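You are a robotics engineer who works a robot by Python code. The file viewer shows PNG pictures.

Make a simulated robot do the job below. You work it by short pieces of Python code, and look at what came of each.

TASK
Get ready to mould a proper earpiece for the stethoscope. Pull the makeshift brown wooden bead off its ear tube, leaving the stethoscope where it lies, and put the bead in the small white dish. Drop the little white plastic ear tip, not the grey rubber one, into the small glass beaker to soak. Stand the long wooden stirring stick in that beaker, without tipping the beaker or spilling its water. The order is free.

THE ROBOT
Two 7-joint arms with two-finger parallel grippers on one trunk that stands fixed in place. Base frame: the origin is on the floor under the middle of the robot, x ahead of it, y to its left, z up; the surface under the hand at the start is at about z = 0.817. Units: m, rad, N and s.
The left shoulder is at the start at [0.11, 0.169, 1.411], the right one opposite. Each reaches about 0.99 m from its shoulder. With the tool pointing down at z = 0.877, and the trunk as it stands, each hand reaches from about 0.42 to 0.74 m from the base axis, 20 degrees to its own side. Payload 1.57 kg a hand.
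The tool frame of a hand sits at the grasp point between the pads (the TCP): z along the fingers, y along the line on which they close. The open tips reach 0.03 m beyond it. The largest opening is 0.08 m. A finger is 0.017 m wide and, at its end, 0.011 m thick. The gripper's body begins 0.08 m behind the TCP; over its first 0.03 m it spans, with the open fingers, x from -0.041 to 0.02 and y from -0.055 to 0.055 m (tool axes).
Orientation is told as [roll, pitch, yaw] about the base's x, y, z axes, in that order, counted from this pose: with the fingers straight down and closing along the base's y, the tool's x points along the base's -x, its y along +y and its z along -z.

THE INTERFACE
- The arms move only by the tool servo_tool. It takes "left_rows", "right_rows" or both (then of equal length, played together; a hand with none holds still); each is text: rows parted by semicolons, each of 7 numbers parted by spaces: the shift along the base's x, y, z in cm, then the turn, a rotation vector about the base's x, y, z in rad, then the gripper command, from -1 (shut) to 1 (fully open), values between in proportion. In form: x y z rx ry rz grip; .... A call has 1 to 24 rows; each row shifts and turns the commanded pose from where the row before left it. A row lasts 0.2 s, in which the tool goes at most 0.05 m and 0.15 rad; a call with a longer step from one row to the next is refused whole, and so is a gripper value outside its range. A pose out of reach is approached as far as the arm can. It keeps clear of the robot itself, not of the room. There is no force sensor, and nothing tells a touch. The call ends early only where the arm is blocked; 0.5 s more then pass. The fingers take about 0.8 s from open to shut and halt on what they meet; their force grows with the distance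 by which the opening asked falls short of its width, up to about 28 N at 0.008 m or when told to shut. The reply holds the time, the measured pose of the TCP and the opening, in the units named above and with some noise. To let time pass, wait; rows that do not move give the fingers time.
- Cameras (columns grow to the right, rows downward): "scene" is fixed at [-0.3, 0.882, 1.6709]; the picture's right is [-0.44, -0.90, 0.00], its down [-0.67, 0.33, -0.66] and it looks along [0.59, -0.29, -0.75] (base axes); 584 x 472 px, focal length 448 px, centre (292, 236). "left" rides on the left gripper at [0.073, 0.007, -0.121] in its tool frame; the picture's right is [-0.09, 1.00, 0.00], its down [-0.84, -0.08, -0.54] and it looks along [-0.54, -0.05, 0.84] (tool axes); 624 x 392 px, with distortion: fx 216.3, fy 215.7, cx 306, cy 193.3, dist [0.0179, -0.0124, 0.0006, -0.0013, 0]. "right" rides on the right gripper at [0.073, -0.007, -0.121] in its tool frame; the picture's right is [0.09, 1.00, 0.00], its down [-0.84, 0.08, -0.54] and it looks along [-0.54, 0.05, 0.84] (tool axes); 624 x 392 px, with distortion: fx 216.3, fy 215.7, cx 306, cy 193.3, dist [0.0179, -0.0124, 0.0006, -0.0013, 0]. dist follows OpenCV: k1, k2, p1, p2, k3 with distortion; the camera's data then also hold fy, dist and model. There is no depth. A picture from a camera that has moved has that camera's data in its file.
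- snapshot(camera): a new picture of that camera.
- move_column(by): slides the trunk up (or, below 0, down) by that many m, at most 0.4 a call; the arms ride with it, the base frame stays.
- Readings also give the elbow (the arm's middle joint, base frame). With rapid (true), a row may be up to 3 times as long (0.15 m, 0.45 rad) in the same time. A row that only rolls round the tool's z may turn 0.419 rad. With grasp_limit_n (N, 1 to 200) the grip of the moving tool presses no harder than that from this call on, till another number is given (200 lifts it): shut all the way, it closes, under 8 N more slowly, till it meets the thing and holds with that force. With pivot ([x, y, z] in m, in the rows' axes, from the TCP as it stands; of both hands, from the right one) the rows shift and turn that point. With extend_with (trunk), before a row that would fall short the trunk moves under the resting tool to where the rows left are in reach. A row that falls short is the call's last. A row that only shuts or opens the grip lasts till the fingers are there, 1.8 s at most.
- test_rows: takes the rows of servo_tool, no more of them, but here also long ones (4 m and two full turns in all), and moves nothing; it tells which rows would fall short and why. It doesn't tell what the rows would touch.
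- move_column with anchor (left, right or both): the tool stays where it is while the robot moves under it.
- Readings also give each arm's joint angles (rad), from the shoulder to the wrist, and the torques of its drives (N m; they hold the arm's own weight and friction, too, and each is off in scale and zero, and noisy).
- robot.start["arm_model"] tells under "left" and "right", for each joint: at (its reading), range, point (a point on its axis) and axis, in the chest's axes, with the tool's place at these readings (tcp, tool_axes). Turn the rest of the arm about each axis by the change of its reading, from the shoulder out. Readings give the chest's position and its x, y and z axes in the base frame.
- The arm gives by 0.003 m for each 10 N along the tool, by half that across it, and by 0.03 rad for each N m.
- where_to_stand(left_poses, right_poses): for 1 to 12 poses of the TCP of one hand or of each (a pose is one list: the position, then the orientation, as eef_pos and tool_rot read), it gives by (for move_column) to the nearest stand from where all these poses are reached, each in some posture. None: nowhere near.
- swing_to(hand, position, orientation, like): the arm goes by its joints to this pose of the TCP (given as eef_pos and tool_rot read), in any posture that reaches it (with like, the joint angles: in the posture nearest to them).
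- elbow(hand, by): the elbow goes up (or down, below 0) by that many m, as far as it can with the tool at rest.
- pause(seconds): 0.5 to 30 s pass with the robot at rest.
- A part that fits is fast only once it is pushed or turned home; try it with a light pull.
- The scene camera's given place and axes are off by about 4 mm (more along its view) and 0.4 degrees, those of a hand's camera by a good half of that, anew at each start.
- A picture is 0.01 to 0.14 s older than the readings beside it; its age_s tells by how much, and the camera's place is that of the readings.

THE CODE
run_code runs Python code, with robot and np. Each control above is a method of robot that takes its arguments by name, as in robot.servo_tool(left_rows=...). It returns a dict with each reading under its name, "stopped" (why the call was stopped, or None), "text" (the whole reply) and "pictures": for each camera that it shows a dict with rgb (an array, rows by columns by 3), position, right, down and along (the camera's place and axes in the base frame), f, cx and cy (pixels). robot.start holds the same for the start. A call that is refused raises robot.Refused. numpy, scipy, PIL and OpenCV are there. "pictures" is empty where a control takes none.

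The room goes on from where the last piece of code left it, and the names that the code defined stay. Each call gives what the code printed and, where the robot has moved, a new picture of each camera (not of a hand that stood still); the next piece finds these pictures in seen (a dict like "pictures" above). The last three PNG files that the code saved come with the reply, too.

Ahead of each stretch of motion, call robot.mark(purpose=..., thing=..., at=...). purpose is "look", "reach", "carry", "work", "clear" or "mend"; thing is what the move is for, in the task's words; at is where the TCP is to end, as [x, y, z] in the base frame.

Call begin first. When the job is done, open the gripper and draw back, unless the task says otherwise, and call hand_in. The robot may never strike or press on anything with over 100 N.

Request:
begin()

```text
The code runs in /workdir/runs/start0.
time_s: 0.0
left_eef_pos: [0.2917, 0.7153, 1.0764]
left_tool_rot: [-0.002, 0.001, 0.002]
left_grip_width: 0.08
left_joint angles: [1.948, 0.588, -0.456, 0.052, 0.161, -0.632, -0.991]
left_joint torques: [-0.72, 11.8, 1.91, 4.79, -0.11, 0.16, -0.01]
left_elbow: [0.185, 0.5474, 1.3225]
right_eef_pos: [0.6423, 0.0118, 1.0784]
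right_tool_rot: [-0.003, 0.003, -0.001]
right_grip_width: 0.0802
right_joint angles: [0.466, 0.634, -0.518, 0.014, 0.29, -0.597, 0.613]
right_joint torques: [-1.14, 9.55, 3.57, 3.32, 0.03, 0.06, -0.01]
right_elbow: [0.4775, -0.1039, 1.3412]
trunk travel left (down, up): [-0.725, 0.165]
chest position: [0.0029, 0.0026, 1.3255]
chest axes: [[1.0, 0.0, -0.0023], [0.0, 1.0, -0.0017], [0.0023, 0.0017, 1.0]]
at 0 s; pictures: scene, right, left
```

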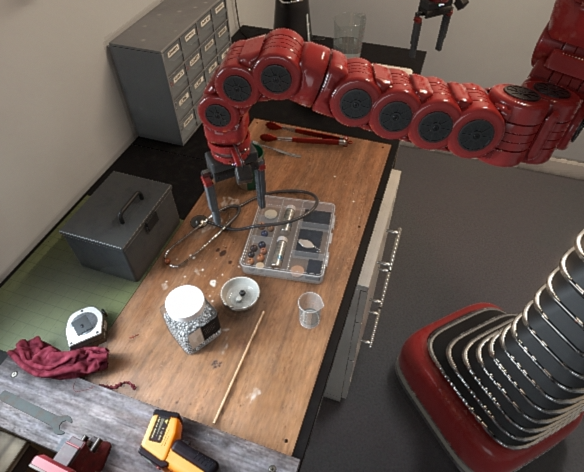

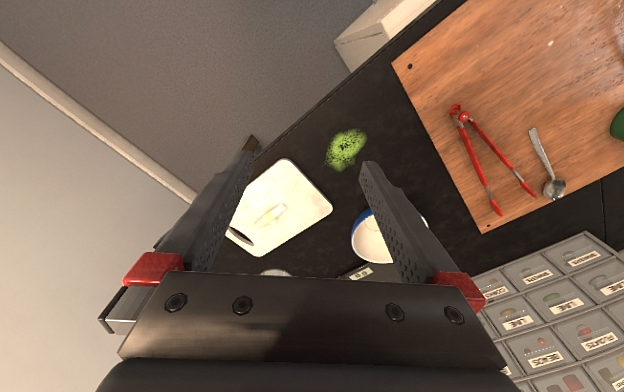

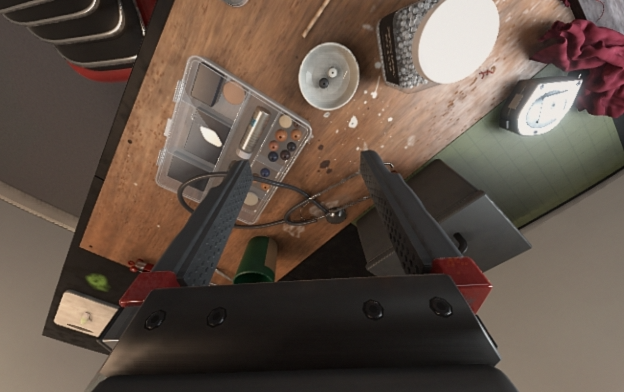

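```python
import numpy as np, cv2
from PIL import Image
S=robot.start
print(S.keys())
for k,v in S['pictures'].items():
    print(k,{a:(b if a!='rgb' else b.shape) for a,b in v.items()})
print(S['arm_model'])
def save(img,name,box=None,sc=3):
    im=Image.fromarray(img)
    if box: im=im.crop(box)
    im=im.resize((int(im.width*sc),int(im.height*sc)),Image.LANCZOS)
    im.save(name)
save(S['pictures']['scene']['rgb'],'a.png',(140,170,360,440),4.5)
save(S['pictures']['left']['rgb'],'b.png',(150,0,510,290),3.5)
save(S['pictures']['scene']['rgb'],'c.png',None,2)
```

```text
dict_keys(['stopped', 'text', 'time_s', 'left_eef_pos', 'left_tool_rot', 'left_grip_width', 'left_joint angles', 'left_joint torques', 'left_elbow', 'right_eef_pos', 'right_tool_rot', 'right_grip_width', 'right_joint angles', 'right_joint torques', 'right_elbow', 'trunk travel left (down, up)', 'chest position', 'chest axes', 'pictures', 'arm_model'])
scene {'position': array([-0.3   ,  0.882 ,  1.6709]), 'right': array([-0.4414, -0.8973,  0.    ]), 'down': array([-0.6732,  0.3311, -0.6612]), 'along': array([ 0.5933, -0.2918, -0.7502]), 'f': 447.5, 'cx': 292.0, 'cy': 236.0, 'age_s': 0.083, 'rgb': (472, 584, 3)}
right {'position': array([0.5721, 0.0056, 1.2003]), 'right': array([-9.140e-02,  9.958e-01, -9.000e-04]), 'down': array([0.8377, 0.0774, 0.5406]), 'along': array([ 0.5384,  0.0487, -0.8413]), 'f': 216.3, 'cx': 306.0, 'cy': 193.3, 'fy': 215.7, 'dist': array([ 0.0179, -0.0124,  0.0006, -0.0013,  0.    ]), 'model': 'radial', 'age_s': 0.018, 'rgb': (392, 624, 3)}
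left {'position': array([0.2211, 0.7215, 1.1987]), 'right': array([ 9.04e-02,  9.96e-01, -8.00e-04]), 'down': array([ 0.8381, -0.0756,  0.5402]), 'along': array([ 0.538 , -0.0495, -0.8415]), 'f': 216.3, 'cx': 306.0, 'cy': 193.3, 'fy': 215.7, 'dist': array([ 0.0179, -0.0124,  0.0006, -0.0013,  0.    ]), 'model': 'radial', 'age_s': 0.047, 'rgb': (392, 624, 3)}
{'left': {'at': [1.94691, 0.58748, -0.45588, 0.05288, 0.16074, -0.63181, -0.99135], 'range': [[-2.46091, 2.46091], [-0.41888, 0.64577], [-0.62832, 0.62832], [-0.29671, 0.64577], [-2.86234, 2.86234], [-0.68068, 0.68068], [-3.00197, 3.00197]], 'point': [[0.1067, 0.167, 0.0861], [0.0758, 0.2464, -0.069], [0.0599, 0.3554, -0.048], [0.179, 0.5468, -0.0028], [0.2088, 0.5925, 0.0158], [0.2858, 0.7103, -0.0301], [0.286, 0.7105, -0.0901]], 'axis': [[-0.0023, -0.0017, 1.0], [2.7902, 1.1021, 0.0084], [0.1355, -0.358, 1.963], [3.4201, -1.9862, -0.5983], [-0.5169, -0.793, -0.3225], [2.5121, -1.64, 0.006], [-0.0038, -0.0021, 1.0]], 'slides': [False, False, False, False, False, False, False], 'tcp': [0.2866, 0.7108, -0.2451], 'tool_axes': [[-1.0, -0.0011, -0.0038], [-0.0011, 1.0, 0.0021], [0.0038, 0.0021, -1.0]]}, 'right': {'at': [0.4667, 0.63355, -0.51906, 0.01449, 0.2899, -0.5969, 0.61209], 'range': [[-2.46091, 2.46091], [-0.41888, 0.64577], [-0.62832, 0.62832], [-0.29671, 0.64577], [-2.86234, 2.86234], [-0.68068, 0.68068], [-3.00197, 3.00197]], 'point': [[0.1067, -0.1717, 0.0855], [0.1866, -0.2115, -0.063], [0.2902, -0.2319, -0.0279], [0.4767, -0.1039, 0.0154], [0.5226, -0.0716, 0.0282], [0.6367, 0.0085, -0.0282], [0.6369, 0.0086, -0.0882]], 'axis': [[0.0023, 0.0017, -1.0], [-1.3499, -2.6791, -0.0076], [0.5832, -0.2885, -1.8912], [1.9946, -3.2828, 1.1159], [0.798, 0.5603, 0.2219], [1.7238, -2.4553, 0.0006], [0.0034, 0.0022, -1.0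]], 'slides': [False, False, False, False, False, False, False], 'tcp': [0.6374, 0.0089, -0.2432], 'tool_axes': [[-1.0, -0.0001, -0.0034], [-0.0001, 1.0, 0.0022], [0.0034, 0.0022, -1.0]]}}
at 0 s; pictures: a.png, b.png, c.png
```

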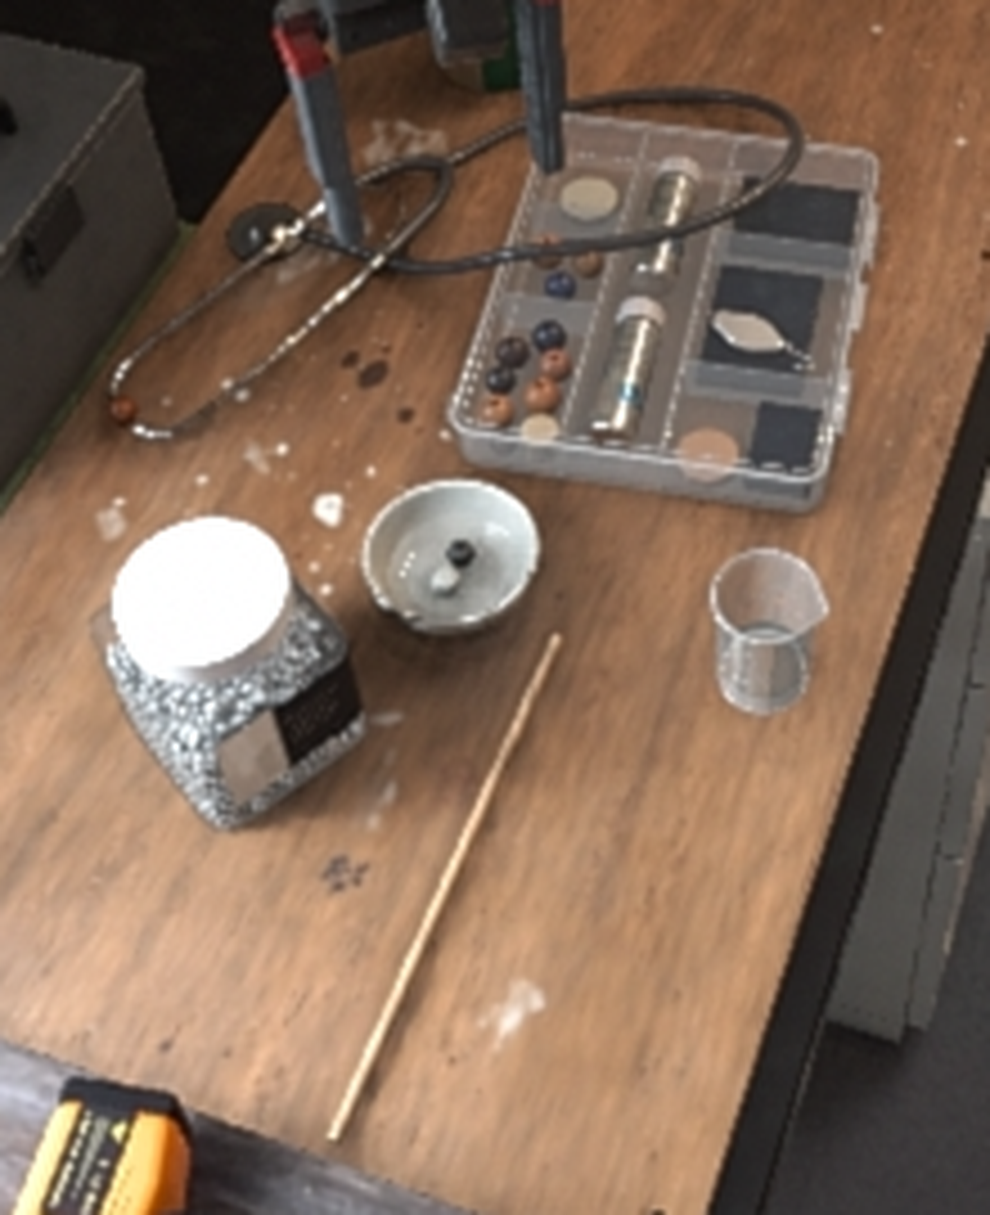

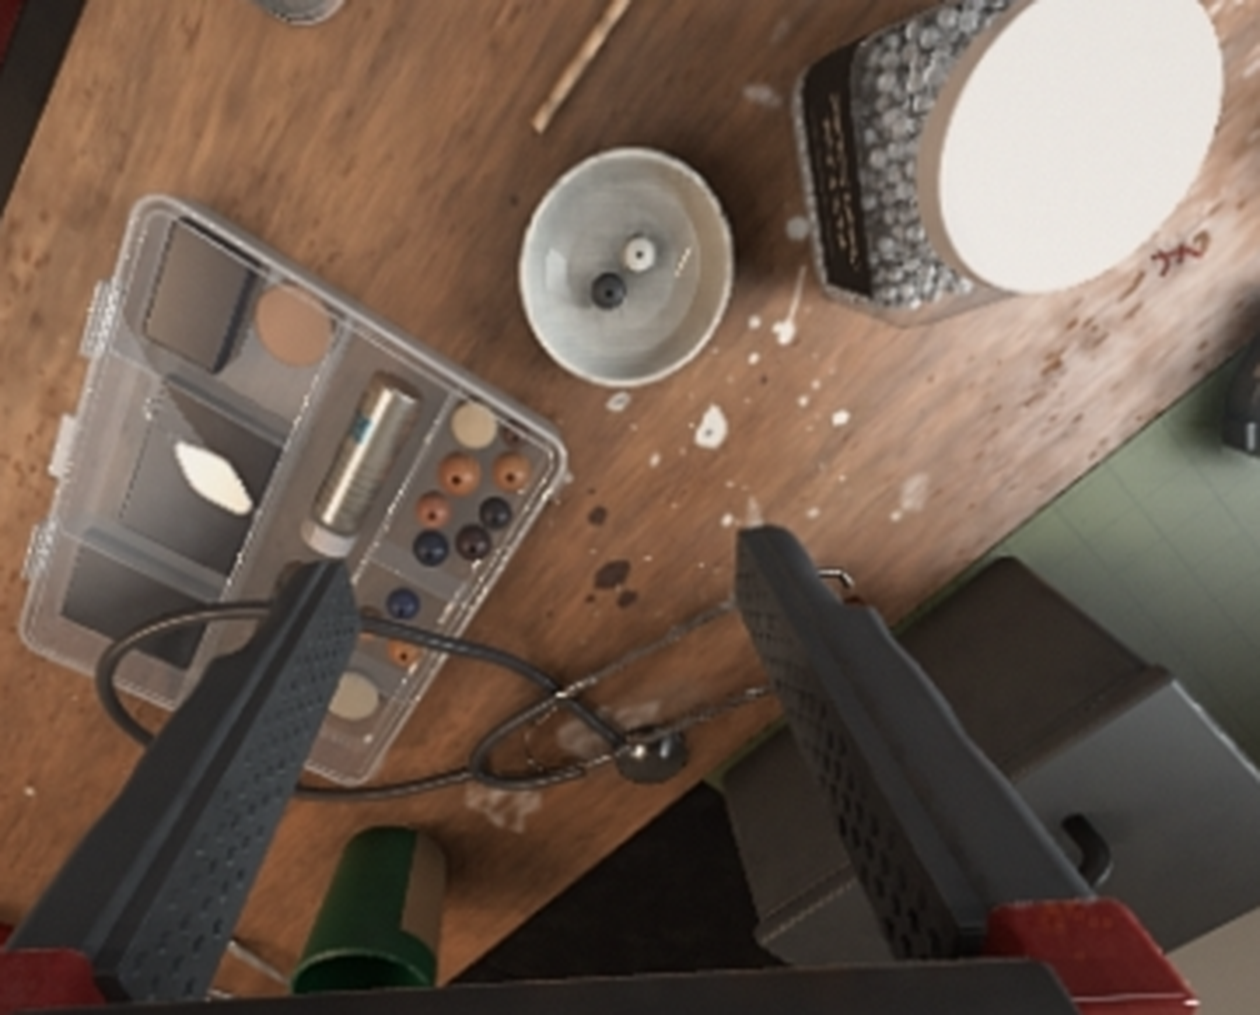

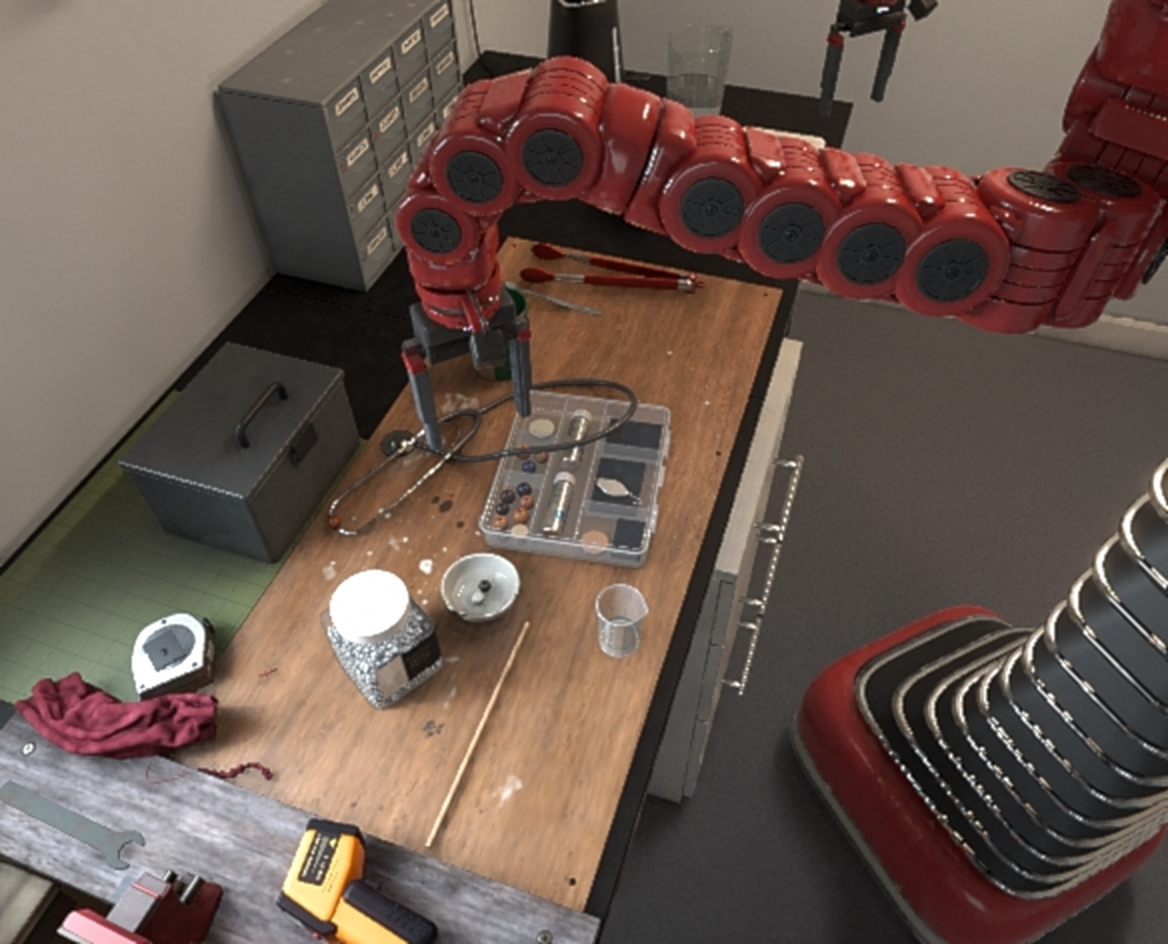

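```python
from scipy.spatial.transform import Rotation as Rot
def ray(c,u,v):
    if 'dist' in c:
        K=np.array([[c['f'],0,c['cx']],[0,c['fy'],c['cy']],[0,0,1.]])
        x,y=cv2.undistortPoints(np.array([[[u,v]]],float),K,np.array(c['dist'],float))[0,0]
    else:
        x,y=(u-c['cx'])/c['f'],(v-c['cy'])/c['f']
    d=x*np.array(c['right'])+y*np.array(c['down'])+np.array(c['along'])
    return np.array(c['position'],float),d/np.linalg.norm(d)
def onz(c,u,v,z):
    o,d=ray(c,u,v); return o+d*(z-o[2])/d[2]
def proj(c,P):
    P=np.atleast_2d(np.array(P,float))-np.array(c['position'])
    X=np.stack([P@np.array(c['right']),P@np.array(c['down']),P@np.array(c['along'])],1)
    if 'dist' in c:
        K=np.array([[c['f'],0,c['cx']],[0,c['fy'],c['cy']],[0,0,1.]])
        return cv2.projectPoints(X,np.zeros(3),np.zeros(3),K,np.array(c['dist'],float))[0][:,0].squeeze()
    return np.stack([c['cx']+c['f']*X[:,0]/X[:,2],c['cy']+c['f']*X[:,1]/X[:,2]],1).squeeze()
def tri(*obs):
    A=np.zeros((3,3));b=np.zeros(3);R=[]
    for c,u,v in obs:
        o,d=ray(c,u,v);M=np.eye(3)-np.outer(d,d);A+=M;b+=M@o;R.append((o,M))
    p=np.linalg.solve(A,b)
    return p.round(4),[round(float(np.linalg.norm(M@(p-o))),4) for o,M in R]
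sc0=S['pictures']['scene'];L0=S['pictures']['left'];R0=S['pictures']['right']
def A(x,y): return (sc0,140+x/4.5-.5,170+y/4.5-.5)
def B(x,y): return (L0,150+x/3.5-.5,y/3.5-.5)
for n,a,b in [('white tip',(445,579),(639,253)),('grey tip',(460,552),(609,290)),('stick end',(556,636),(538,129)),('spot',(327,509),(712,428)),('dark spot',(372,374),(612,574)),('dark spot2',(405,414),(597,515)),('chest',(285,236),(637,752)),('dish',(452,552),(626,266)),('bead',(123,410),(856,603)),('lid',(201,594),(1080,125)),('bare end',(150,433),(835,573))]:
    print(n,tri(A(*a),B(*b)))
for n,a in [('stick far',(333,1137)),('stick near',(556,636)),('beaker bottom',(762,680)),('bead',(123,410))]:
    print(n,onz(*A(*a),0.82))
# ortho rectified view
def ortho(c,z,x0,x1,y0,y1,res=0.0005):
    xs=np.arange(x1,x0,-res);ys=np.arange(y1,y0,-res)
    Y,X=np.meshgrid(ys,xs)
    P=np.stack([X.ravel(),Y.ravel(),np.full(X.size,z)],1)
    uv=proj(c,P).reshape(*X.shape,2).astype(np.float32)
    im=cv2.remap(c['rgb'],uv[...,0],uv[...,1],cv2.INTER_CUBIC)
    return im
def grid(im,x0,x1,y0,y1,res,step=0.05):
    im=im.copy()
    for x in np.arange(np.ceil(x0/step)*step,x1,step):
        r=int(round((x1-x)/res));cv2.line(im,(0,r),(12,r),(0,255,255),1);cv2.putText(im,'x%.2f'%x,(14,r+4),0,0.4,(0,255,255),1)
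        for y in np.arange(np.ceil(y0/step)*step,y1,step):
            cv2.drawMarker(im,(int(round((y1-y)/res)),r),(0,255,255),cv2.MARKER_CROSS,5)
    for y in np.arange(np.ceil(y0/step)*step,y1,step):
        q=int(round((y1-y)/res));cv2.putText(im,'y%.2f'%y,(q-18,14),0,0.4,(0,255,255),1)
    return im
bx=(-0.1,0.7,0.25,1.1)
Image.fromarray(grid(ortho(sc0,0.82,*bx,0.0008),*bx,0.0008,0.1)).save('a.png')
Image.fromarray(grid(ortho(L0,0.82,*bx,0.0008),*bx,0.0008,0.1)).save('b.png')
save(sc0['rgb'],'c.png',(155,195,255,280),11)
```

```text
white tip (array([0.243 , 0.7514, 0.8475]), [0.0052, 0.0052])
grey tip (array([0.2554, 0.7387, 0.8457]), [0.0053, 0.0053])
stick end (array([0.1984, 0.7137, 0.8313]), [0.006, 0.006])
spot (array([0.3184, 0.7861, 0.834 ]), [0.0045, 0.0045])
dark spot (array([0.3864, 0.7357, 0.8403]), [0.0043, 0.0043])
dark spot2 (array([0.3555, 0.7295, 0.837 ]), [0.0046, 0.0046])
chest (array([0.4901, 0.7457, 0.856 ]), [0.0043, 0.0043])
dish (array([0.246 , 0.7449, 0.8622]), [0.005, 0.005])
bead (array([0.4077, 0.8595, 0.8547]), [0.0021, 0.0021])
lid (array([0.2166, 0.8614, 0.9475]), [0.0036, 0.0036])
bare end (array([0.3953, 0.8509, 0.8445]), [0.0019, 0.0019])
stick far [0.0242271  0.88477694 0.82      ]
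stick near [0.20343459 0.70565138 0.82      ]
beaker bottom [0.13692462 0.62635523 0.82      ]
bead [0.43533481 0.85753645 0.82      ]
at 0 s; pictures: a.png, b.png, c.png
```

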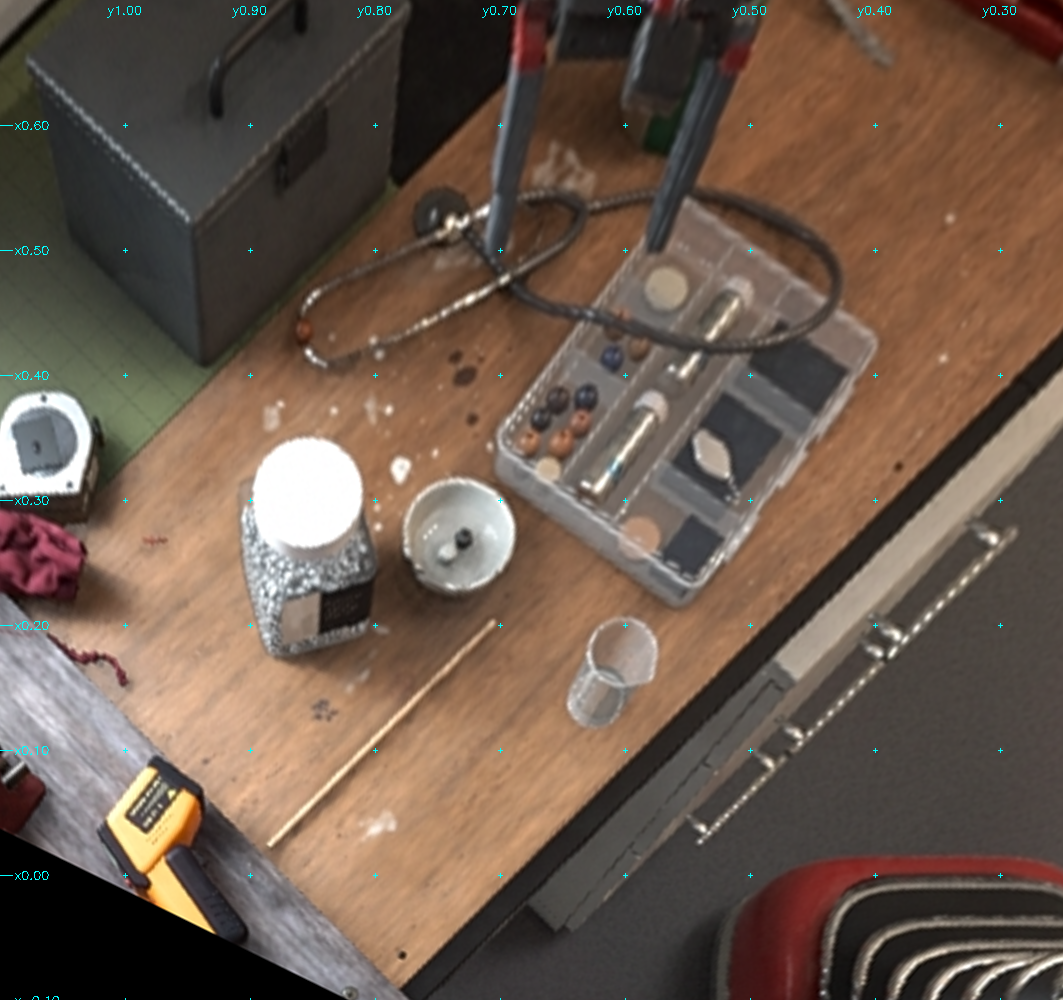

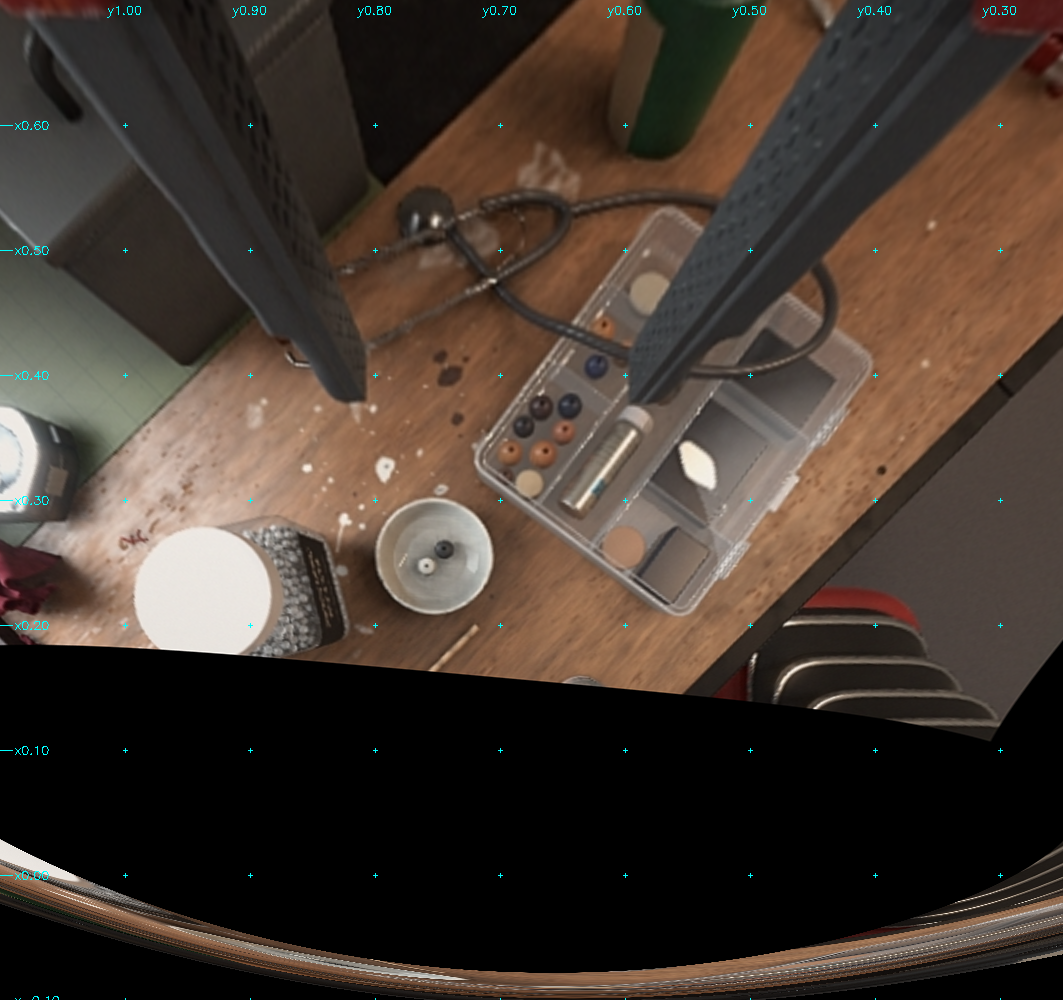

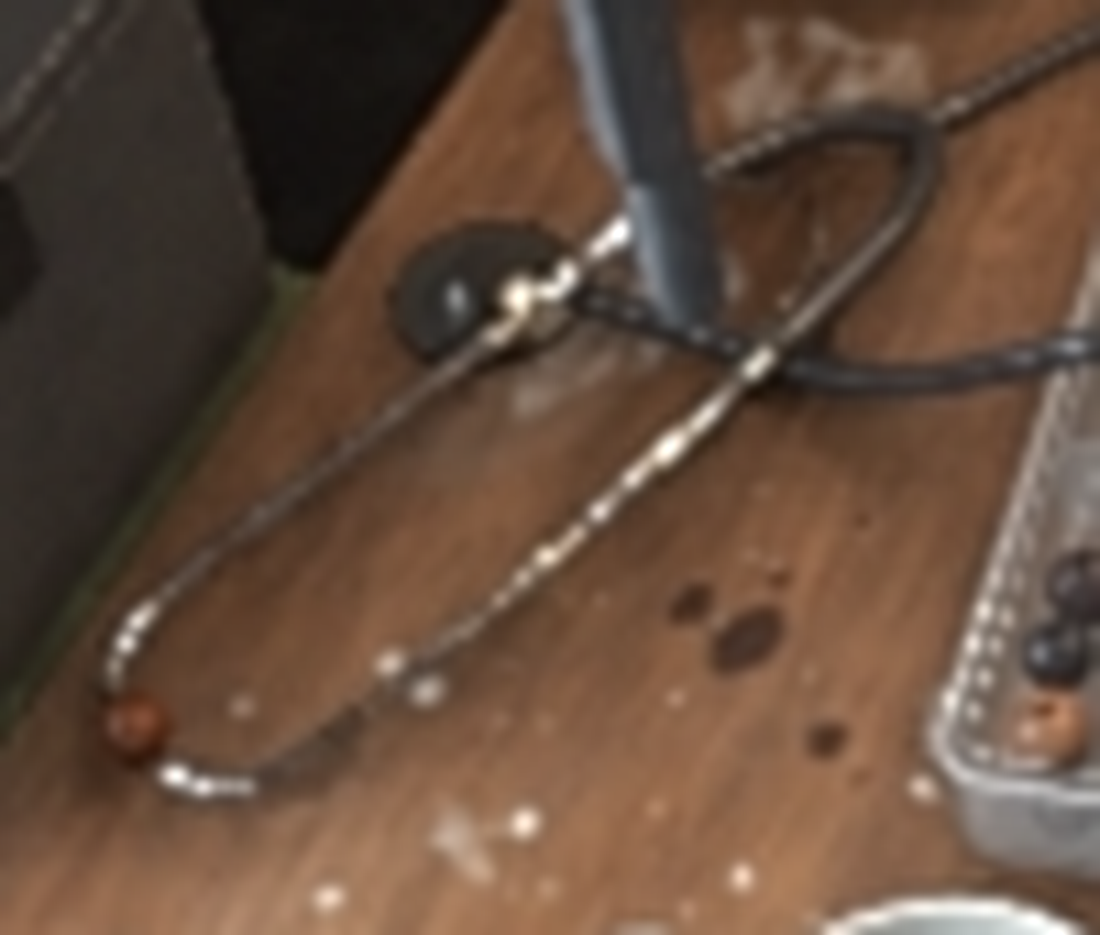

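```python
R0t=np.diag([-1.,1,-1])
def Rtool(rpy): return Rot.from_euler('xyz',rpy).as_matrix()@R0t
def rpy_of(Rm): return Rot.from_matrix(Rm@R0t.T).as_euler('xyz')
def pose(r,h='left'): return np.array(r[h+'_eef_pos'],float),Rtool(r[h+'_tool_rot'])
p,Rm=pose(S)
for y in (-.04,.04):
    for x in (-.0085,.0085):
        print(x,y,'left cam',proj(L0,p+Rm@[x,y,.03]).round(1),'scene',proj(sc0,p+Rm@[x,y,.03]).round(1))
p2,R2=pose(S,'right')
for y in (-.045,.045): print('right tips in scene',proj(sc0,p2+R2@[0,y,.03]).round(1),'left tips',proj(sc0,p+Rm@[0,y,.03]).round(1))
def tilt(yaw,ang,az):
    # tool pointing down with yaw, then leaned so the fingers point toward azimuth az by ang
    ax=np.array([np.sin(az),-np.cos(az),0.])
    return Rot.from_rotvec(ax*ang).as_matrix()@Rtool([0,0,yaw])
d=np.radians
for nm,P in [('ear tube',(0.48,0.81,0.85)),('near tube',(0.47,0.72,0.85)),('junction',(0.53,0.645,0.85)),('loop',(0.41,0.5,0.88))]:
    for ang in (0,30,45,60,75):
        Rr=tilt(d(65),d(ang),d(65))
        try:
            r=robot.where_to_stand(right_poses=[list(P)+list(rpy_of(Rr))])
            print(nm,ang,r['text'][:200] if isinstance(r,dict) else r)
        except Exception as e: print(nm,ang,'ERR',e)
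for P,yaw in [((0.425,0.865,0.86),10),((0.245,0.755,0.85),-45),((0.135,0.63,0.92),-45),((0.1,0.8,0.85),-45)]:
    r=robot.where_to_stand(left_poses=[list(P)+[0,0,d(yaw)]]);print(P,r['text'][:200])
im=sc0['rgb']
save(im,'a.png',(190,130,290,240),9)
save(L0['rgb'],'b.png',(200,120,420,240),6)
save(im,'c.png',(280,275,340,340),15)
```

```text
-0.0085 -0.04 left cam [257.4 177.8] scene [251.8 205.8]
0.0085 -0.04 left cam [252.6 158.2] scene [255.2 211.3]
-0.0085 0.04 left cam [358.3 169.5] scene [213.5 218.9]
0.0085 0.04 left cam [359.2 148.9] scene [216.5 224.7]
right tips in scene [432.3  54. ] left tips [255.9 207.8]
right tips in scene [406.7  60.8] left tips [212.5 222.6]
ear tube 0 by: None
ear tube 30 by: None
ear tube 45 by: None
ear tube 60 by: None
ear tube 75 by: None
near tube 0 by: None
near tube 30 by: None
near tube 45 by: None
near tube 60 by: None
near tube 75 by: None
junction 0 by: None
junction 30 by: None
junction 45 by: None
junction 60 by: None
junction 75 by: None
loop 0 by: None
loop 30 by: -0.3
loop 45 by: -0.2
loop 60 by: -0.2
loop 75 by: -0.2
(0.425, 0.865, 0.86) by: None
(0.245, 0.755, 0.85) by: -0.2
(0.135, 0.63, 0.92) by: 0.1
(0.1, 0.8, 0.85) by: None
at 0 s; pictures: scene, a.png, b.png, c.png
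```

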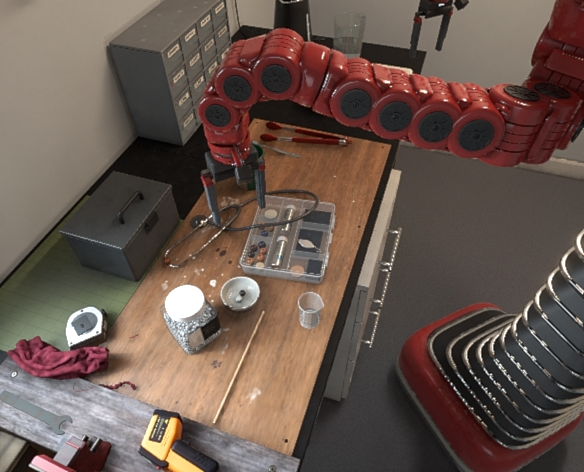

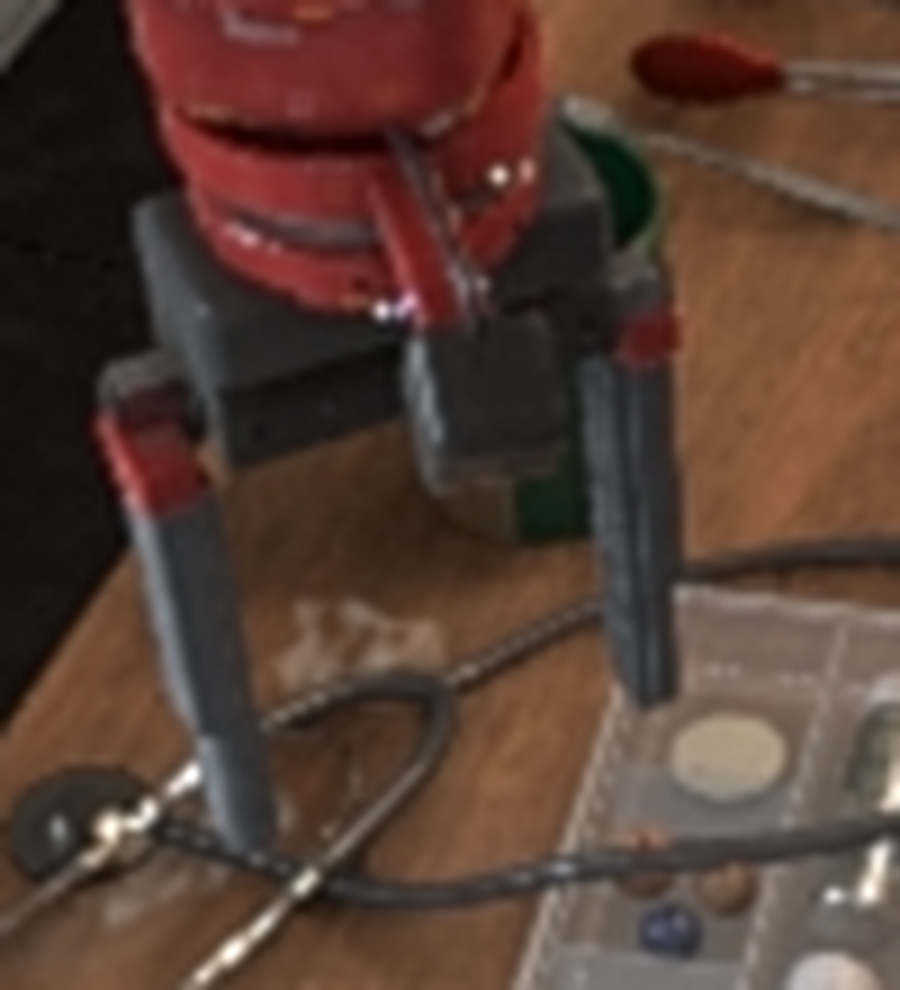

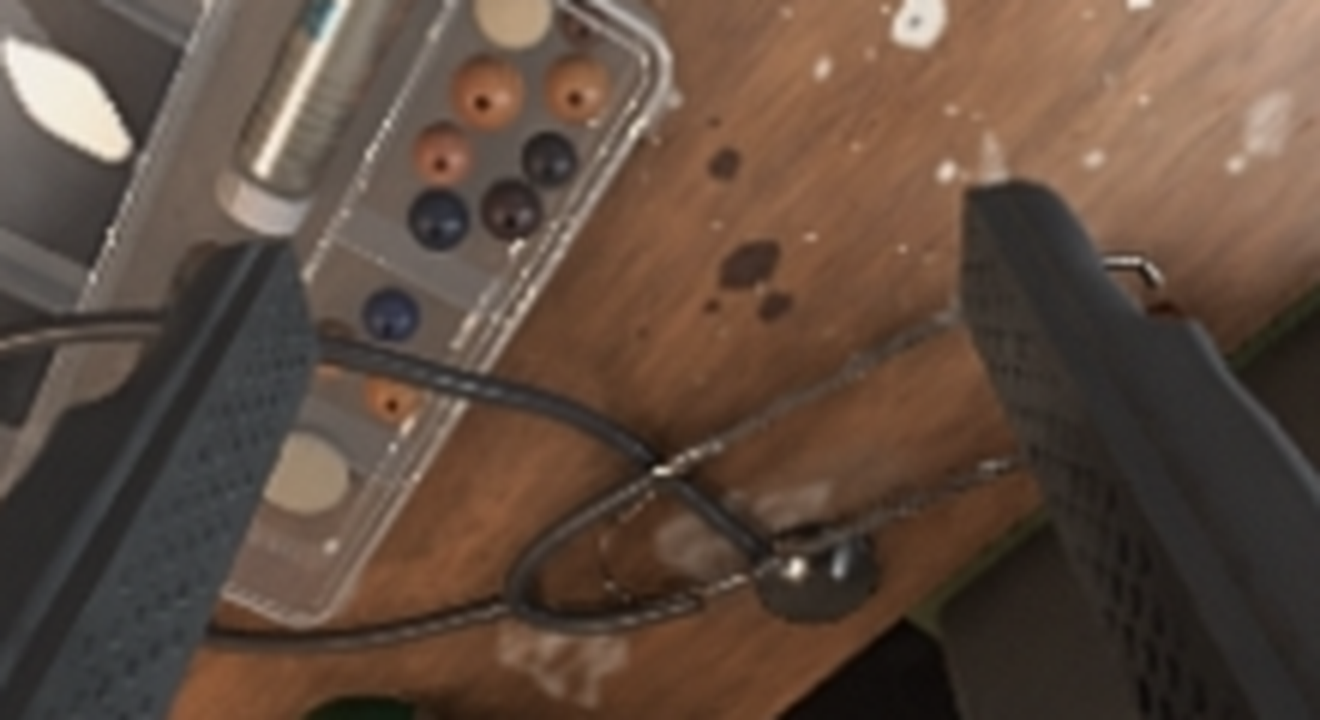

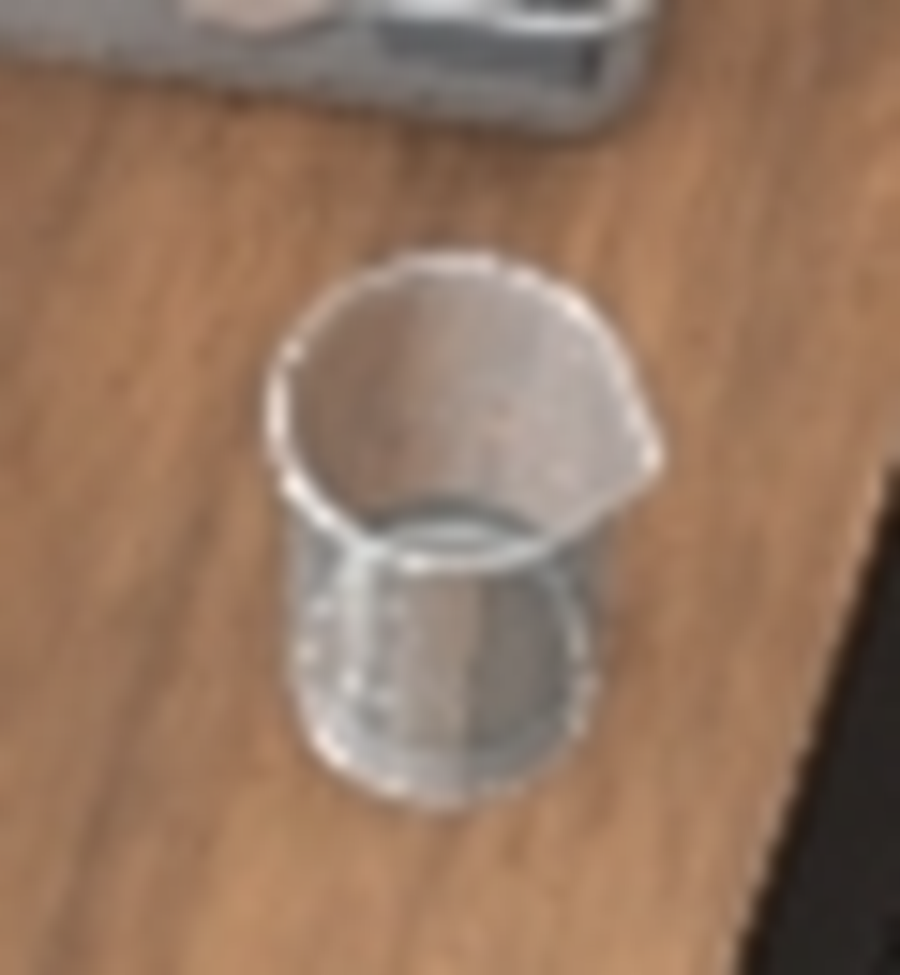

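```python
from scipy.optimize import least_squares
AM=S['arm_model']
CP0=np.array(S['chest position']);CA0=np.array(S['chest axes']).T
def fk(q,h='left',dz=0.,allpts=False):
    m=AM[h];Rm=np.eye(3);t=np.zeros(3);pts=[]
    for i in range(7):
        pt=np.array(m['point'][i]);pts.append(Rm@pt+t)
        Ri=Rot.from_rotvec(np.array(m['axis'][i])*(q[i]-m['at'][i])).as_matrix()
        t=t+Rm@(pt-Ri@pt);Rm=Rm@Ri
    P=Rm@np.array(m['tcp'])+t;Rt=Rm@np.array(m['tool_axes']).T
    W=lambda x:CA0@x+CP0+[0,0,dz]
    if allpts: return W(P),CA0@Rt,np.array([W(x) for x in pts])
    return W(P),CA0@Rt
def ik(P,Rt,h='left',dz=0.,q0=None,n=1,marg=0.0):
    rg=np.array(AM[h]['range']);lo=rg[:,0]+marg;hi=rg[:,1]-marg
    if q0 is None:q0=np.array(AM[h]['at'])
    best=None;rs=np.random.RandomState(0)
    for k in range(n):
        qs=np.clip(q0,lo+1e-4,hi-1e-4) if k==0 else rs.uniform(lo,hi)
        def f(q):
            p,R_=fk(q,h,dz);return np.r_[p-P,0.2*Rot.from_matrix(R_@Rt.T).as_rotvec(),1e-3*(q-qs)]
        s=least_squares(f,qs,bounds=(lo,hi),max_nfev=60)
        e=np.linalg.norm(s.fun[:6])
        if best is None or e<best[0]-1e-4: best=(e,s.x)
        if e<5e-4:break
    return best
print(fk(S['left_joint angles'],allpts=True))
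sh=np.array([0.11,0.169])
for nm,P in [('bead',(0.425,0.87,0.86)),('tip',(0.245,0.755,0.85)),('beaker',(0.135,0.635,0.92)),('stick',(0.13,0.79,0.85))]:
    az=np.arctan2(P[1]-sh[1],P[0]-sh[0])
    for dz in (0,-.1,-.2,-.3):
        out=[]
        for ang in (0,10,20,30,40):
            e,q=ik(np.array(P),tilt(0,d(ang),az),dz=dz)
            out.append('%d:%.3f'%(ang,e))
        print(nm,dz,out,q.round(2))
```

```text
(array([0.28780273, 0.71256   , 1.0783914 ]), array([[-1.00000619e+00, -2.75082251e-03, -9.67629115e-04],
       [-2.76099058e-03,  9.99998876e-01, -1.78707850e-03],
       [ 9.74863897e-04, -1.78021998e-03, -1.00001145e+00]]), array([[0.10979803, 0.16974637, 1.41107069],
       [0.07845506, 0.24884858, 1.25590678],
       [0.06249654, 0.35783658, 1.27692531],
       [0.18156443, 0.54935113, 1.32172709],
       [0.21138718, 0.59515309, 1.34003824],
       [0.28802783, 0.71289574, 1.29339397],
       [0.28794167, 0.71286248, 1.23339313]]))
bead 0 ['0:0.123', '10:0.101', '20:0.081', '30:0.064', '40:0.050'] [ 1.28  0.36 -0.06  0.13 -0.04 -0.27 -1.18]
bead -0.1 ['0:0.105', '10:0.082', '20:0.059', '30:0.038', '40:0.019'] [ 1.28  0.42 -0.07  0.13 -0.03 -0.35 -1.16]
bead -0.2 ['0:0.100', '10:0.075', '20:0.051', '30:0.028', '40:0.006'] [ 1.28  0.48 -0.07  0.13 -0.01 -0.42 -1.15]
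bead -0.3 ['0:0.106', '10:0.081', '20:0.056', '30:0.032', '40:0.008'] [ 1.28  0.55 -0.06  0.13  0.01 -0.48 -1.14]
tip 0 ['0:0.009', '10:0.000', '20:0.000', '30:0.000', '40:0.000'] [ 2.23  0.32 -0.63 -0.17 -1.84 -0.22  0.36]
tip -0.1 ['0:0.000', '10:0.000', '20:0.000', '30:0.000', '40:0.010'] [ 2.06  0.54 -0.63 -0.18 -0.82 -0.13 -0.09]
tip -0.2 ['0:0.000', '10:0.000', '20:0.000', '30:0.012', '40:0.028'] [ 2.18  0.65 -0.63 -0.11  0.1  -0.21 -0.91]
tip -0.3 ['0:0.000', '10:0.000', '20:0.000', '30:0.022', '40:0.047'] [ 2.34  0.65 -0.63  0.1   0.22 -0.51 -0.97]
beaker 0 ['0:0.000', '10:0.000', '20:0.000', '30:0.000', '40:0.007'] [ 2.43  0.51 -0.63 -0.3   0.7   0.13 -1.94]
beaker -0.1 ['0:0.024', '10:0.048', '20:0.070', '30:0.061', '40:0.061'] [ 2.23  0.65 -0.63 -0.3   0.43  0.02 -1.33]
beaker -0.2 ['0:0.044', '10:0.066', '20:0.090', '30:0.115', '40:0.141'] [ 2.46  0.65 -0.63  0.1   0.27 -0.65 -1.06]
beaker -0.3 ['0:0.101', '10:0.104', '20:0.112', '30:0.124', '40:0.138'] [ 2.46  0.65 -0.63  0.19  0.23 -0.68 -1.01]
stick 0 ['0:0.022', '10:0.000', '20:0.000', '30:0.000', '40:0.000'] [ 2.46  0.24 -0.62  0.02 -1.17 -0.25 -0.97]
stick -0.1 ['0:0.004', '10:0.000', '20:0.000', '30:0.000', '40:0.002'] [ 2.26  0.51 -0.63 -0.17 -0.98 -0.14 -0.2 ]
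stick -0.2 ['0:0.000', '10:0.000', '20:0.000', '30:0.000', '40:0.013'] [ 2.38  0.65 -0.63 -0.1   0.07 -0.22 -1.07]
stick -0.3 ['0:0.009', '10:0.000', '20:0.000', '30:0.014', '40:0.037'] [ 2.46  0.65 -0.63  0.08  0.09 -0.49 -1.1 ]
at 0 s; pictures: none, as the robot has not moved
```

```python
def wts(poses,h='left'):
    r=robot.where_to_stand(**{h+'_poses':[list(map(float,P))+list(map(float,rpy_of(Rr))) for P,Rr in poses]})
    return r['text']
for nm,P in [('bead',(0.42,0.86,0.85)),('tip',(0.245,0.755,0.85)),('beaker',(0.135,0.635,0.92)),('stick',(0.13,0.79,0.85))]:
    az=np.arctan2(P[1]-sh[1],P[0]-sh[0])
    print(nm,[ (ang,wts([(P,tilt(az,d(ang),az))])) for ang in (0,10,20,30,40,50,60,70)])
def rowstr(dp,rv,g): return '%.3f %.3f %.3f %.5f %.5f %.5f %.3f'%(*(np.array(dp)*100),*rv,g)
p,Rm=pose(S)
for P,Rt in [((0.245,0.755,0.85),Rtool([0,0,d(-40)])),((0.42,0.86,0.85),tilt(0,d(40),d(66))),((0.42,0.86,0.85),tilt(0,d(20),d(66))),((0.135,0.635,0.92),Rtool([0,0,d(-40)]))]:
    r=robot.test_rows(left_rows=rowstr(np.array(P)-p,Rot.from_matrix(Rt@Rm.T).as_rotvec(),0))
    print(r['text']);print({k:v for k,v in r.items() if k not in('text','pictures')})
```

```text
bead [(0, 'by: None'), (10, 'by: None'), (20, 'by: None'), (30, 'by: None'), (40, 'by: -0.4'), (50, 'by: -0.3'), (60, 'by: -0.3'), (70, 'by: -0.3')]
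tip [(0, 'by: -0.2'), (10, 'by: -0.1'), (20, 'by: -0.1'), (30, 'by: 0.0'), (40, 'by: 0.0'), (50, 'by: 0.0'), (60, 'by: 0.0'), (70, 'by: -0.1')]
beaker [(0, 'by: 0.0'), (10, 'by: 0.0'), (20, 'by: 0.0'), (30, 'by: 0.0'), (40, 'by: 0.0'), (50, 'by: 0.0'), (60, 'by: 0.0'), (70, 'by: 0.0')]
stick [(0, 'by: -0.2'), (10, 'by: -0.2'), (20, 'by: -0.1'), (30, 'by: -0.1'), (40, 'by: -0.1'), (50, 'by: 0.0'), (60, 'by: -0.1'), (70, 'by: -0.1')]
left hand would fall short: row 1 (row 1: the arm can't take that pose from this posture; short by 0.017 m and 0.052 rad; the last pose is in reach with the trunk moved by -0.05 m; with extend_with the robot looks for a place from which the rows are in reach)
{'stopped': None, 'left hand would fall short': "row 1 (row 1: the arm can't take that pose from this posture; short by 0.017 m and 0.052 rad; the last pose is in reach with the trunk moved by -0.05 m; with extend_with the robot looks for a place from which the rows are in reach)"}
left hand would fall short: row 1 (row 1: the arm can't take that pose from this posture; short by 0.044 m and 0.105 rad; the last pose is in reach with the trunk moved by -0.1 m; with extend_with the robot looks for a place from which the rows are in reach)
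{'stopped': None, 'left hand would fall short': "row 1 (row 1: the arm can't take that pose from this posture; short by 0.044 m and 0.105 rad; the last pose is in reach with the trunk moved by -0.1 m; with extend_with the robot looks for a place from which the rows are in reach)"}
left hand would fall short: row 1 (row 1: the arm can't take that pose from this posture; short by 0.156 m and 0.175 rad; no clear posture reaches the last pose from here; with extend_with the robot looks for a place from which the rows are in reach)
{'stopped': None, 'left hand would fall short': "row 1 (row 1: the arm can't take that pose from this posture; short by 0.156 m and 0.175 rad; no clear posture reaches the last pose from here; with extend_with the robot looks for a place from which the rows are in reach)"}
left hand would fall short: row 1 (row 1: joint 3, 6 at its end (1 is at the shoulder); short by 0.159 m and 0.471 rad; the last pose is in reach with the trunk moved by 0.05 m; with extend_with the robot looks for a place from which the rows are in reach)
{'stopped': None, 'left hand would fall short': 'row 1 (row 1: joint 3, 6 at its end (1 is at the shoulder); short by 0.159 m and 0.471 rad; the last pose is in reach with the trunk moved by 0.05 m; with extend_with the robot looks for a place from which the rows are in reach)'}
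at 0 s; pictures: scene
```

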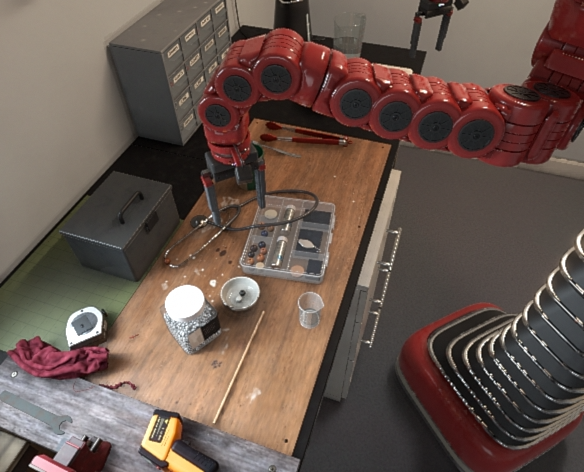

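```python
NS=[1,3,2,4,1,3,1]
def chain_dirs(h):
    m=AM[h];a=np.array([0.0023,0.0017,-1.]);a/=np.linalg.norm(a);out=[]
    for i in range(7):
        ax=np.array(m['axis'][i]);ax/=np.linalg.norm(ax);ds=[a]
        for k in range(NS[i]):
            a=Rot.from_rotvec(ax*m['at'][i]).apply(a);ds.append(a)
        out.append(ds)
    return out
for h in AM:
    D=chain_dirs(h);m=AM[h]
    print(h,'final dir',D[-1][-1].round(4),m['tool_axes'][2])
    for i in range(1,7):
        v=np.array(m['point'][i])-m['point'][i-1]
        Aa=np.stack([D[i][0]]+([sum(D[i][1:-1])] if NS[i]>1 else []),1)
        x,res,_,_=np.linalg.lstsq(Aa,v,rcond=None)
        print(i+1,x.round(4),(Aa@x-v).round(4))
```

```text
left final dir [ 0.0039  0.0021 -1.    ] [0.0038, 0.0021, -1.0]
2 [0.085  0.0576] [-0. -0. -0.]
3 [0.0576 0.0575] [-0.  0. -0.]
4 [0.0576 0.0576] [-0.  0.  0.]
5 [0.0576] [-0.  0. -0.]
6 [0.0545 0.0576] [ 0. -0.  0.]
7 [0.06] [ 0.     -0.0001 -0.    ]
right final dir [ 0.003   0.0021 -1.    ] [0.0034, 0.0022, -1.0]
2 [0.085  0.0576] [-0. -0. -0.]
3 [0.0577 0.0574] [ 0.     -0.     -0.0001]
4 [0.0553 0.0584] [-0.  0. -0.]
5 [0.0576] [ 0. -0. -0.]
6 [0.0546 0.0576] [ 0. -0.  0.]
7 [0.06] [-0.  0. -0.]
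at 0 s; pictures: none, as the robot has not moved
```

```python
def build(h):
    D=chain_dirs(h);m=AM[h];J=[]
    for i in range(7):
        ax=np.array(m['axis'][i]);ax/=np.linalg.norm(ax);pts=[np.array(m['point'][i])]
        for k in range(NS[i]-1,0,-1): pts.insert(0,pts[0]-0.0576*D[i][k])
        for pt in pts:J.append((i,ax,pt))
    return J
CH={h:build(h) for h in AM}
def rod(a,t):
    K=np.array([[0,-a[2],a[1]],[a[2],0,-a[0]],[-a[1],a[0],0]]);return np.eye(3)+np.sin(t)*K+(1-np.cos(t))*K@K
def fk(q,h='left',dz=0.,allpts=False,jac=False):
    m=AM[h];Rm=np.eye(3);t=np.zeros(3);pts=[];axs=[]
    for i,ax,pt in CH[h]:
        pts.append(Rm@pt+t);axs.append(Rm@ax)
        Ri=rod(ax,q[i]-m['at'][i]);t=t+Rm@(pt-Ri@pt);Rm=Rm@Ri
    P=Rm@np.array(m['tcp'])+t;Rt=Rm@TA[h]
    off=CP0+[0,0,dz]
    if jac:
        J=np.zeros((6,7))
        for (i,_,_),pt,ax in zip(CH[h],pts,axs):
            J[:3,i]+=CA@np.cross(ax,P-pt);J[3:,i]+=CA@ax
        return CA@P+off,CA@Rt,J
    if allpts: return CA@P+off,CA@Rt,np.array(pts)@CA.T+off
    return CA@P+off,CA@Rt
def orth(M):
    u,s,v=np.linalg.svd(M);return u@v
TA={h:orth(np.array(AM[h]['tool_axes']).T) for h in AM};CA=orth(CA0)
def ik(P,Rt,h='left',dz=0.,q0=None,n=1,marg=0.0):
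    rg=np.array(AM[h]['range']);lo=rg[:,0]+marg/np.array(NS);hi=rg[:,1]-marg/np.array(NS)
    if q0 is None:q0=np.array(AM[h]['at'])
    best=None;rs=np.random.RandomState(0);w=1e-3*np.array(NS)
    for k in range(n):
        qs=np.clip(q0,lo+1e-4,hi-1e-4) if k==0 else rs.uniform(lo,hi)
        def f(q):
            p,R_=fk(q,h,dz);return np.r_[p-P,0.2*Rot.from_matrix(R_@Rt.T).as_rotvec(),w*(q-qs)]
        def jf(q):
            J=fk(q,h,dz,jac=True)[2];J[3:]*=.2;return np.vstack([J,np.diag(w)])
        s=least_squares(f,qs,jf,bounds=(lo,hi),max_nfev=40)
        e=np.linalg.norm(s.fun[:6])
        if best is None or e<best[0]-1e-4: best=(e,s.x)
        if e<5e-4:break
    return best
print(fk(S['left_joint angles'])[0],S['left_eef_pos'],fk(S['right_joint angles'],'right')[0],S['right_eef_pos'])
import time;t0=time.time()
for nm,P in [('bead',(0.42,0.86,0.85)),('tip',(0.245,0.755,0.85)),('beaker',(0.135,0.635,0.92)),('stick',(0.13,0.79,0.85))]:
    az=np.arctan2(P[1]-sh[1],P[0]-sh[0])
    for dz in (0,-.1,-.2,-.3):
        out=[]
        for ang in (0,10,20,30,40,50):
            e,q=ik(np.array(P),tilt(0,d(ang),az),dz=dz,marg=.05)
            out.append('%d:%.3f'%(ang,e))
        print(nm,dz,out,q.round(2))
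print(time.time()-t0)
```

```text
[0.28777601 0.71267031 1.07814875] [0.2917, 0.7153, 1.0764] [0.64003338 0.01032513 1.08102122] [0.6423, 0.0118, 1.0784]
bead 0 ['0:0.107', '10:0.083', '20:0.061', '30:0.040', '40:0.023', '50:0.011'] [ 1.15  0.4  -0.   -0.02 -0.01 -0.08 -1.14]
bead -0.1 ['0:0.091', '10:0.065', '20:0.041', '30:0.017', '40:0.000', '50:0.000'] [ 1.6   0.38 -0.3   0.09 -0.38 -0.23 -0.98]
bead -0.2 ['0:0.086', '10:0.059', '20:0.033', '30:0.008', '40:0.000', '50:0.000'] [ 1.8   0.42 -0.45  0.1  -0.41 -0.3  -0.93]
bead -0.3 ['0:0.091', '10:0.064', '20:0.037', '30:0.011', '40:0.000', '50:0.000'] [ 1.84  0.51 -0.48  0.1  -0.26 -0.36 -0.89]
tip 0 ['0:0.005', '10:0.000', '20:0.000', '30:0.000', '40:0.010', '50:0.022'] [ 2.11  0.55 -0.6  -0.28 -2.42 -0.14  1.47]
tip -0.1 ['0:0.000', '10:0.000', '20:0.000', '30:0.000', '40:0.000', '50:0.000'] [ 1.67  0.11 -0.46  0.44 -0.58 -0.41 -1.83]
tip -0.2 ['0:0.000', '10:0.000', '20:0.000', '30:0.000', '40:0.000', '50:0.000'] [ 1.46  0.18 -0.3   0.52 -0.48 -0.56 -1.69]
tip -0.3 ['0:0.002', '10:0.000', '20:0.002', '30:0.013', '40:0.000', '50:0.000'] [ 1.44  0.26 -0.34  0.53 -0.64 -0.64 -1.73]
beaker 0 ['0:0.035', '10:0.062', '20:0.000', '30:0.000', '40:0.000', '50:0.000'] [ 1.5  -0.03 -0.25  0.62 -0.29 -0.48 -1.89]
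beaker -0.1 ['0:0.048', '10:0.075', '20:0.102', '30:0.000', '40:0.013', '50:0.033'] [ 1.4   0.11 -0.6   0.63 -1.09 -0.49 -2.3 ]
beaker -0.2 ['0:0.059', '10:0.076', '20:0.097', '30:0.122', '40:0.148', '50:0.036'] [ 1.37  0.27 -0.6   0.63 -1.5  -0.6  -2.38]
beaker -0.3 ['0:0.111', '10:0.110', '20:0.116', '30:0.126', '40:0.141', '50:0.159'] [ 2.41  0.63 -0.6   0.18  0.13 -0.66 -1.07]
stick 0 ['0:0.018', '10:0.000', '20:0.000', '30:0.000', '40:0.000', '50:0.000'] [ 2.19  0.09 -0.49  0.29 -0.58 -0.26 -2.  ]
stick -0.1 ['0:0.004', '10:0.000', '20:0.000', '30:0.000', '40:0.000', '50:0.056'] [ 2.22  0.63 -0.6  -0.28 -2.41 -0.08  1.45]
stick -0.2 ['0:0.001', '10:0.000', '20:0.000', '30:0.000', '40:0.000', '50:0.000'] [ 1.69  0.19 -0.29  0.49 -0.44 -0.54 -1.83]
stick -0.3 ['0:0.008', '10:0.000', '20:0.000', '30:0.000', '40:0.000', '50:0.000'] [ 1.67  0.27 -0.31  0.5  -0.55 -0.63 -1.85]
5.048134803771973
at 0 s; pictures: none, as the robot has not moved
```

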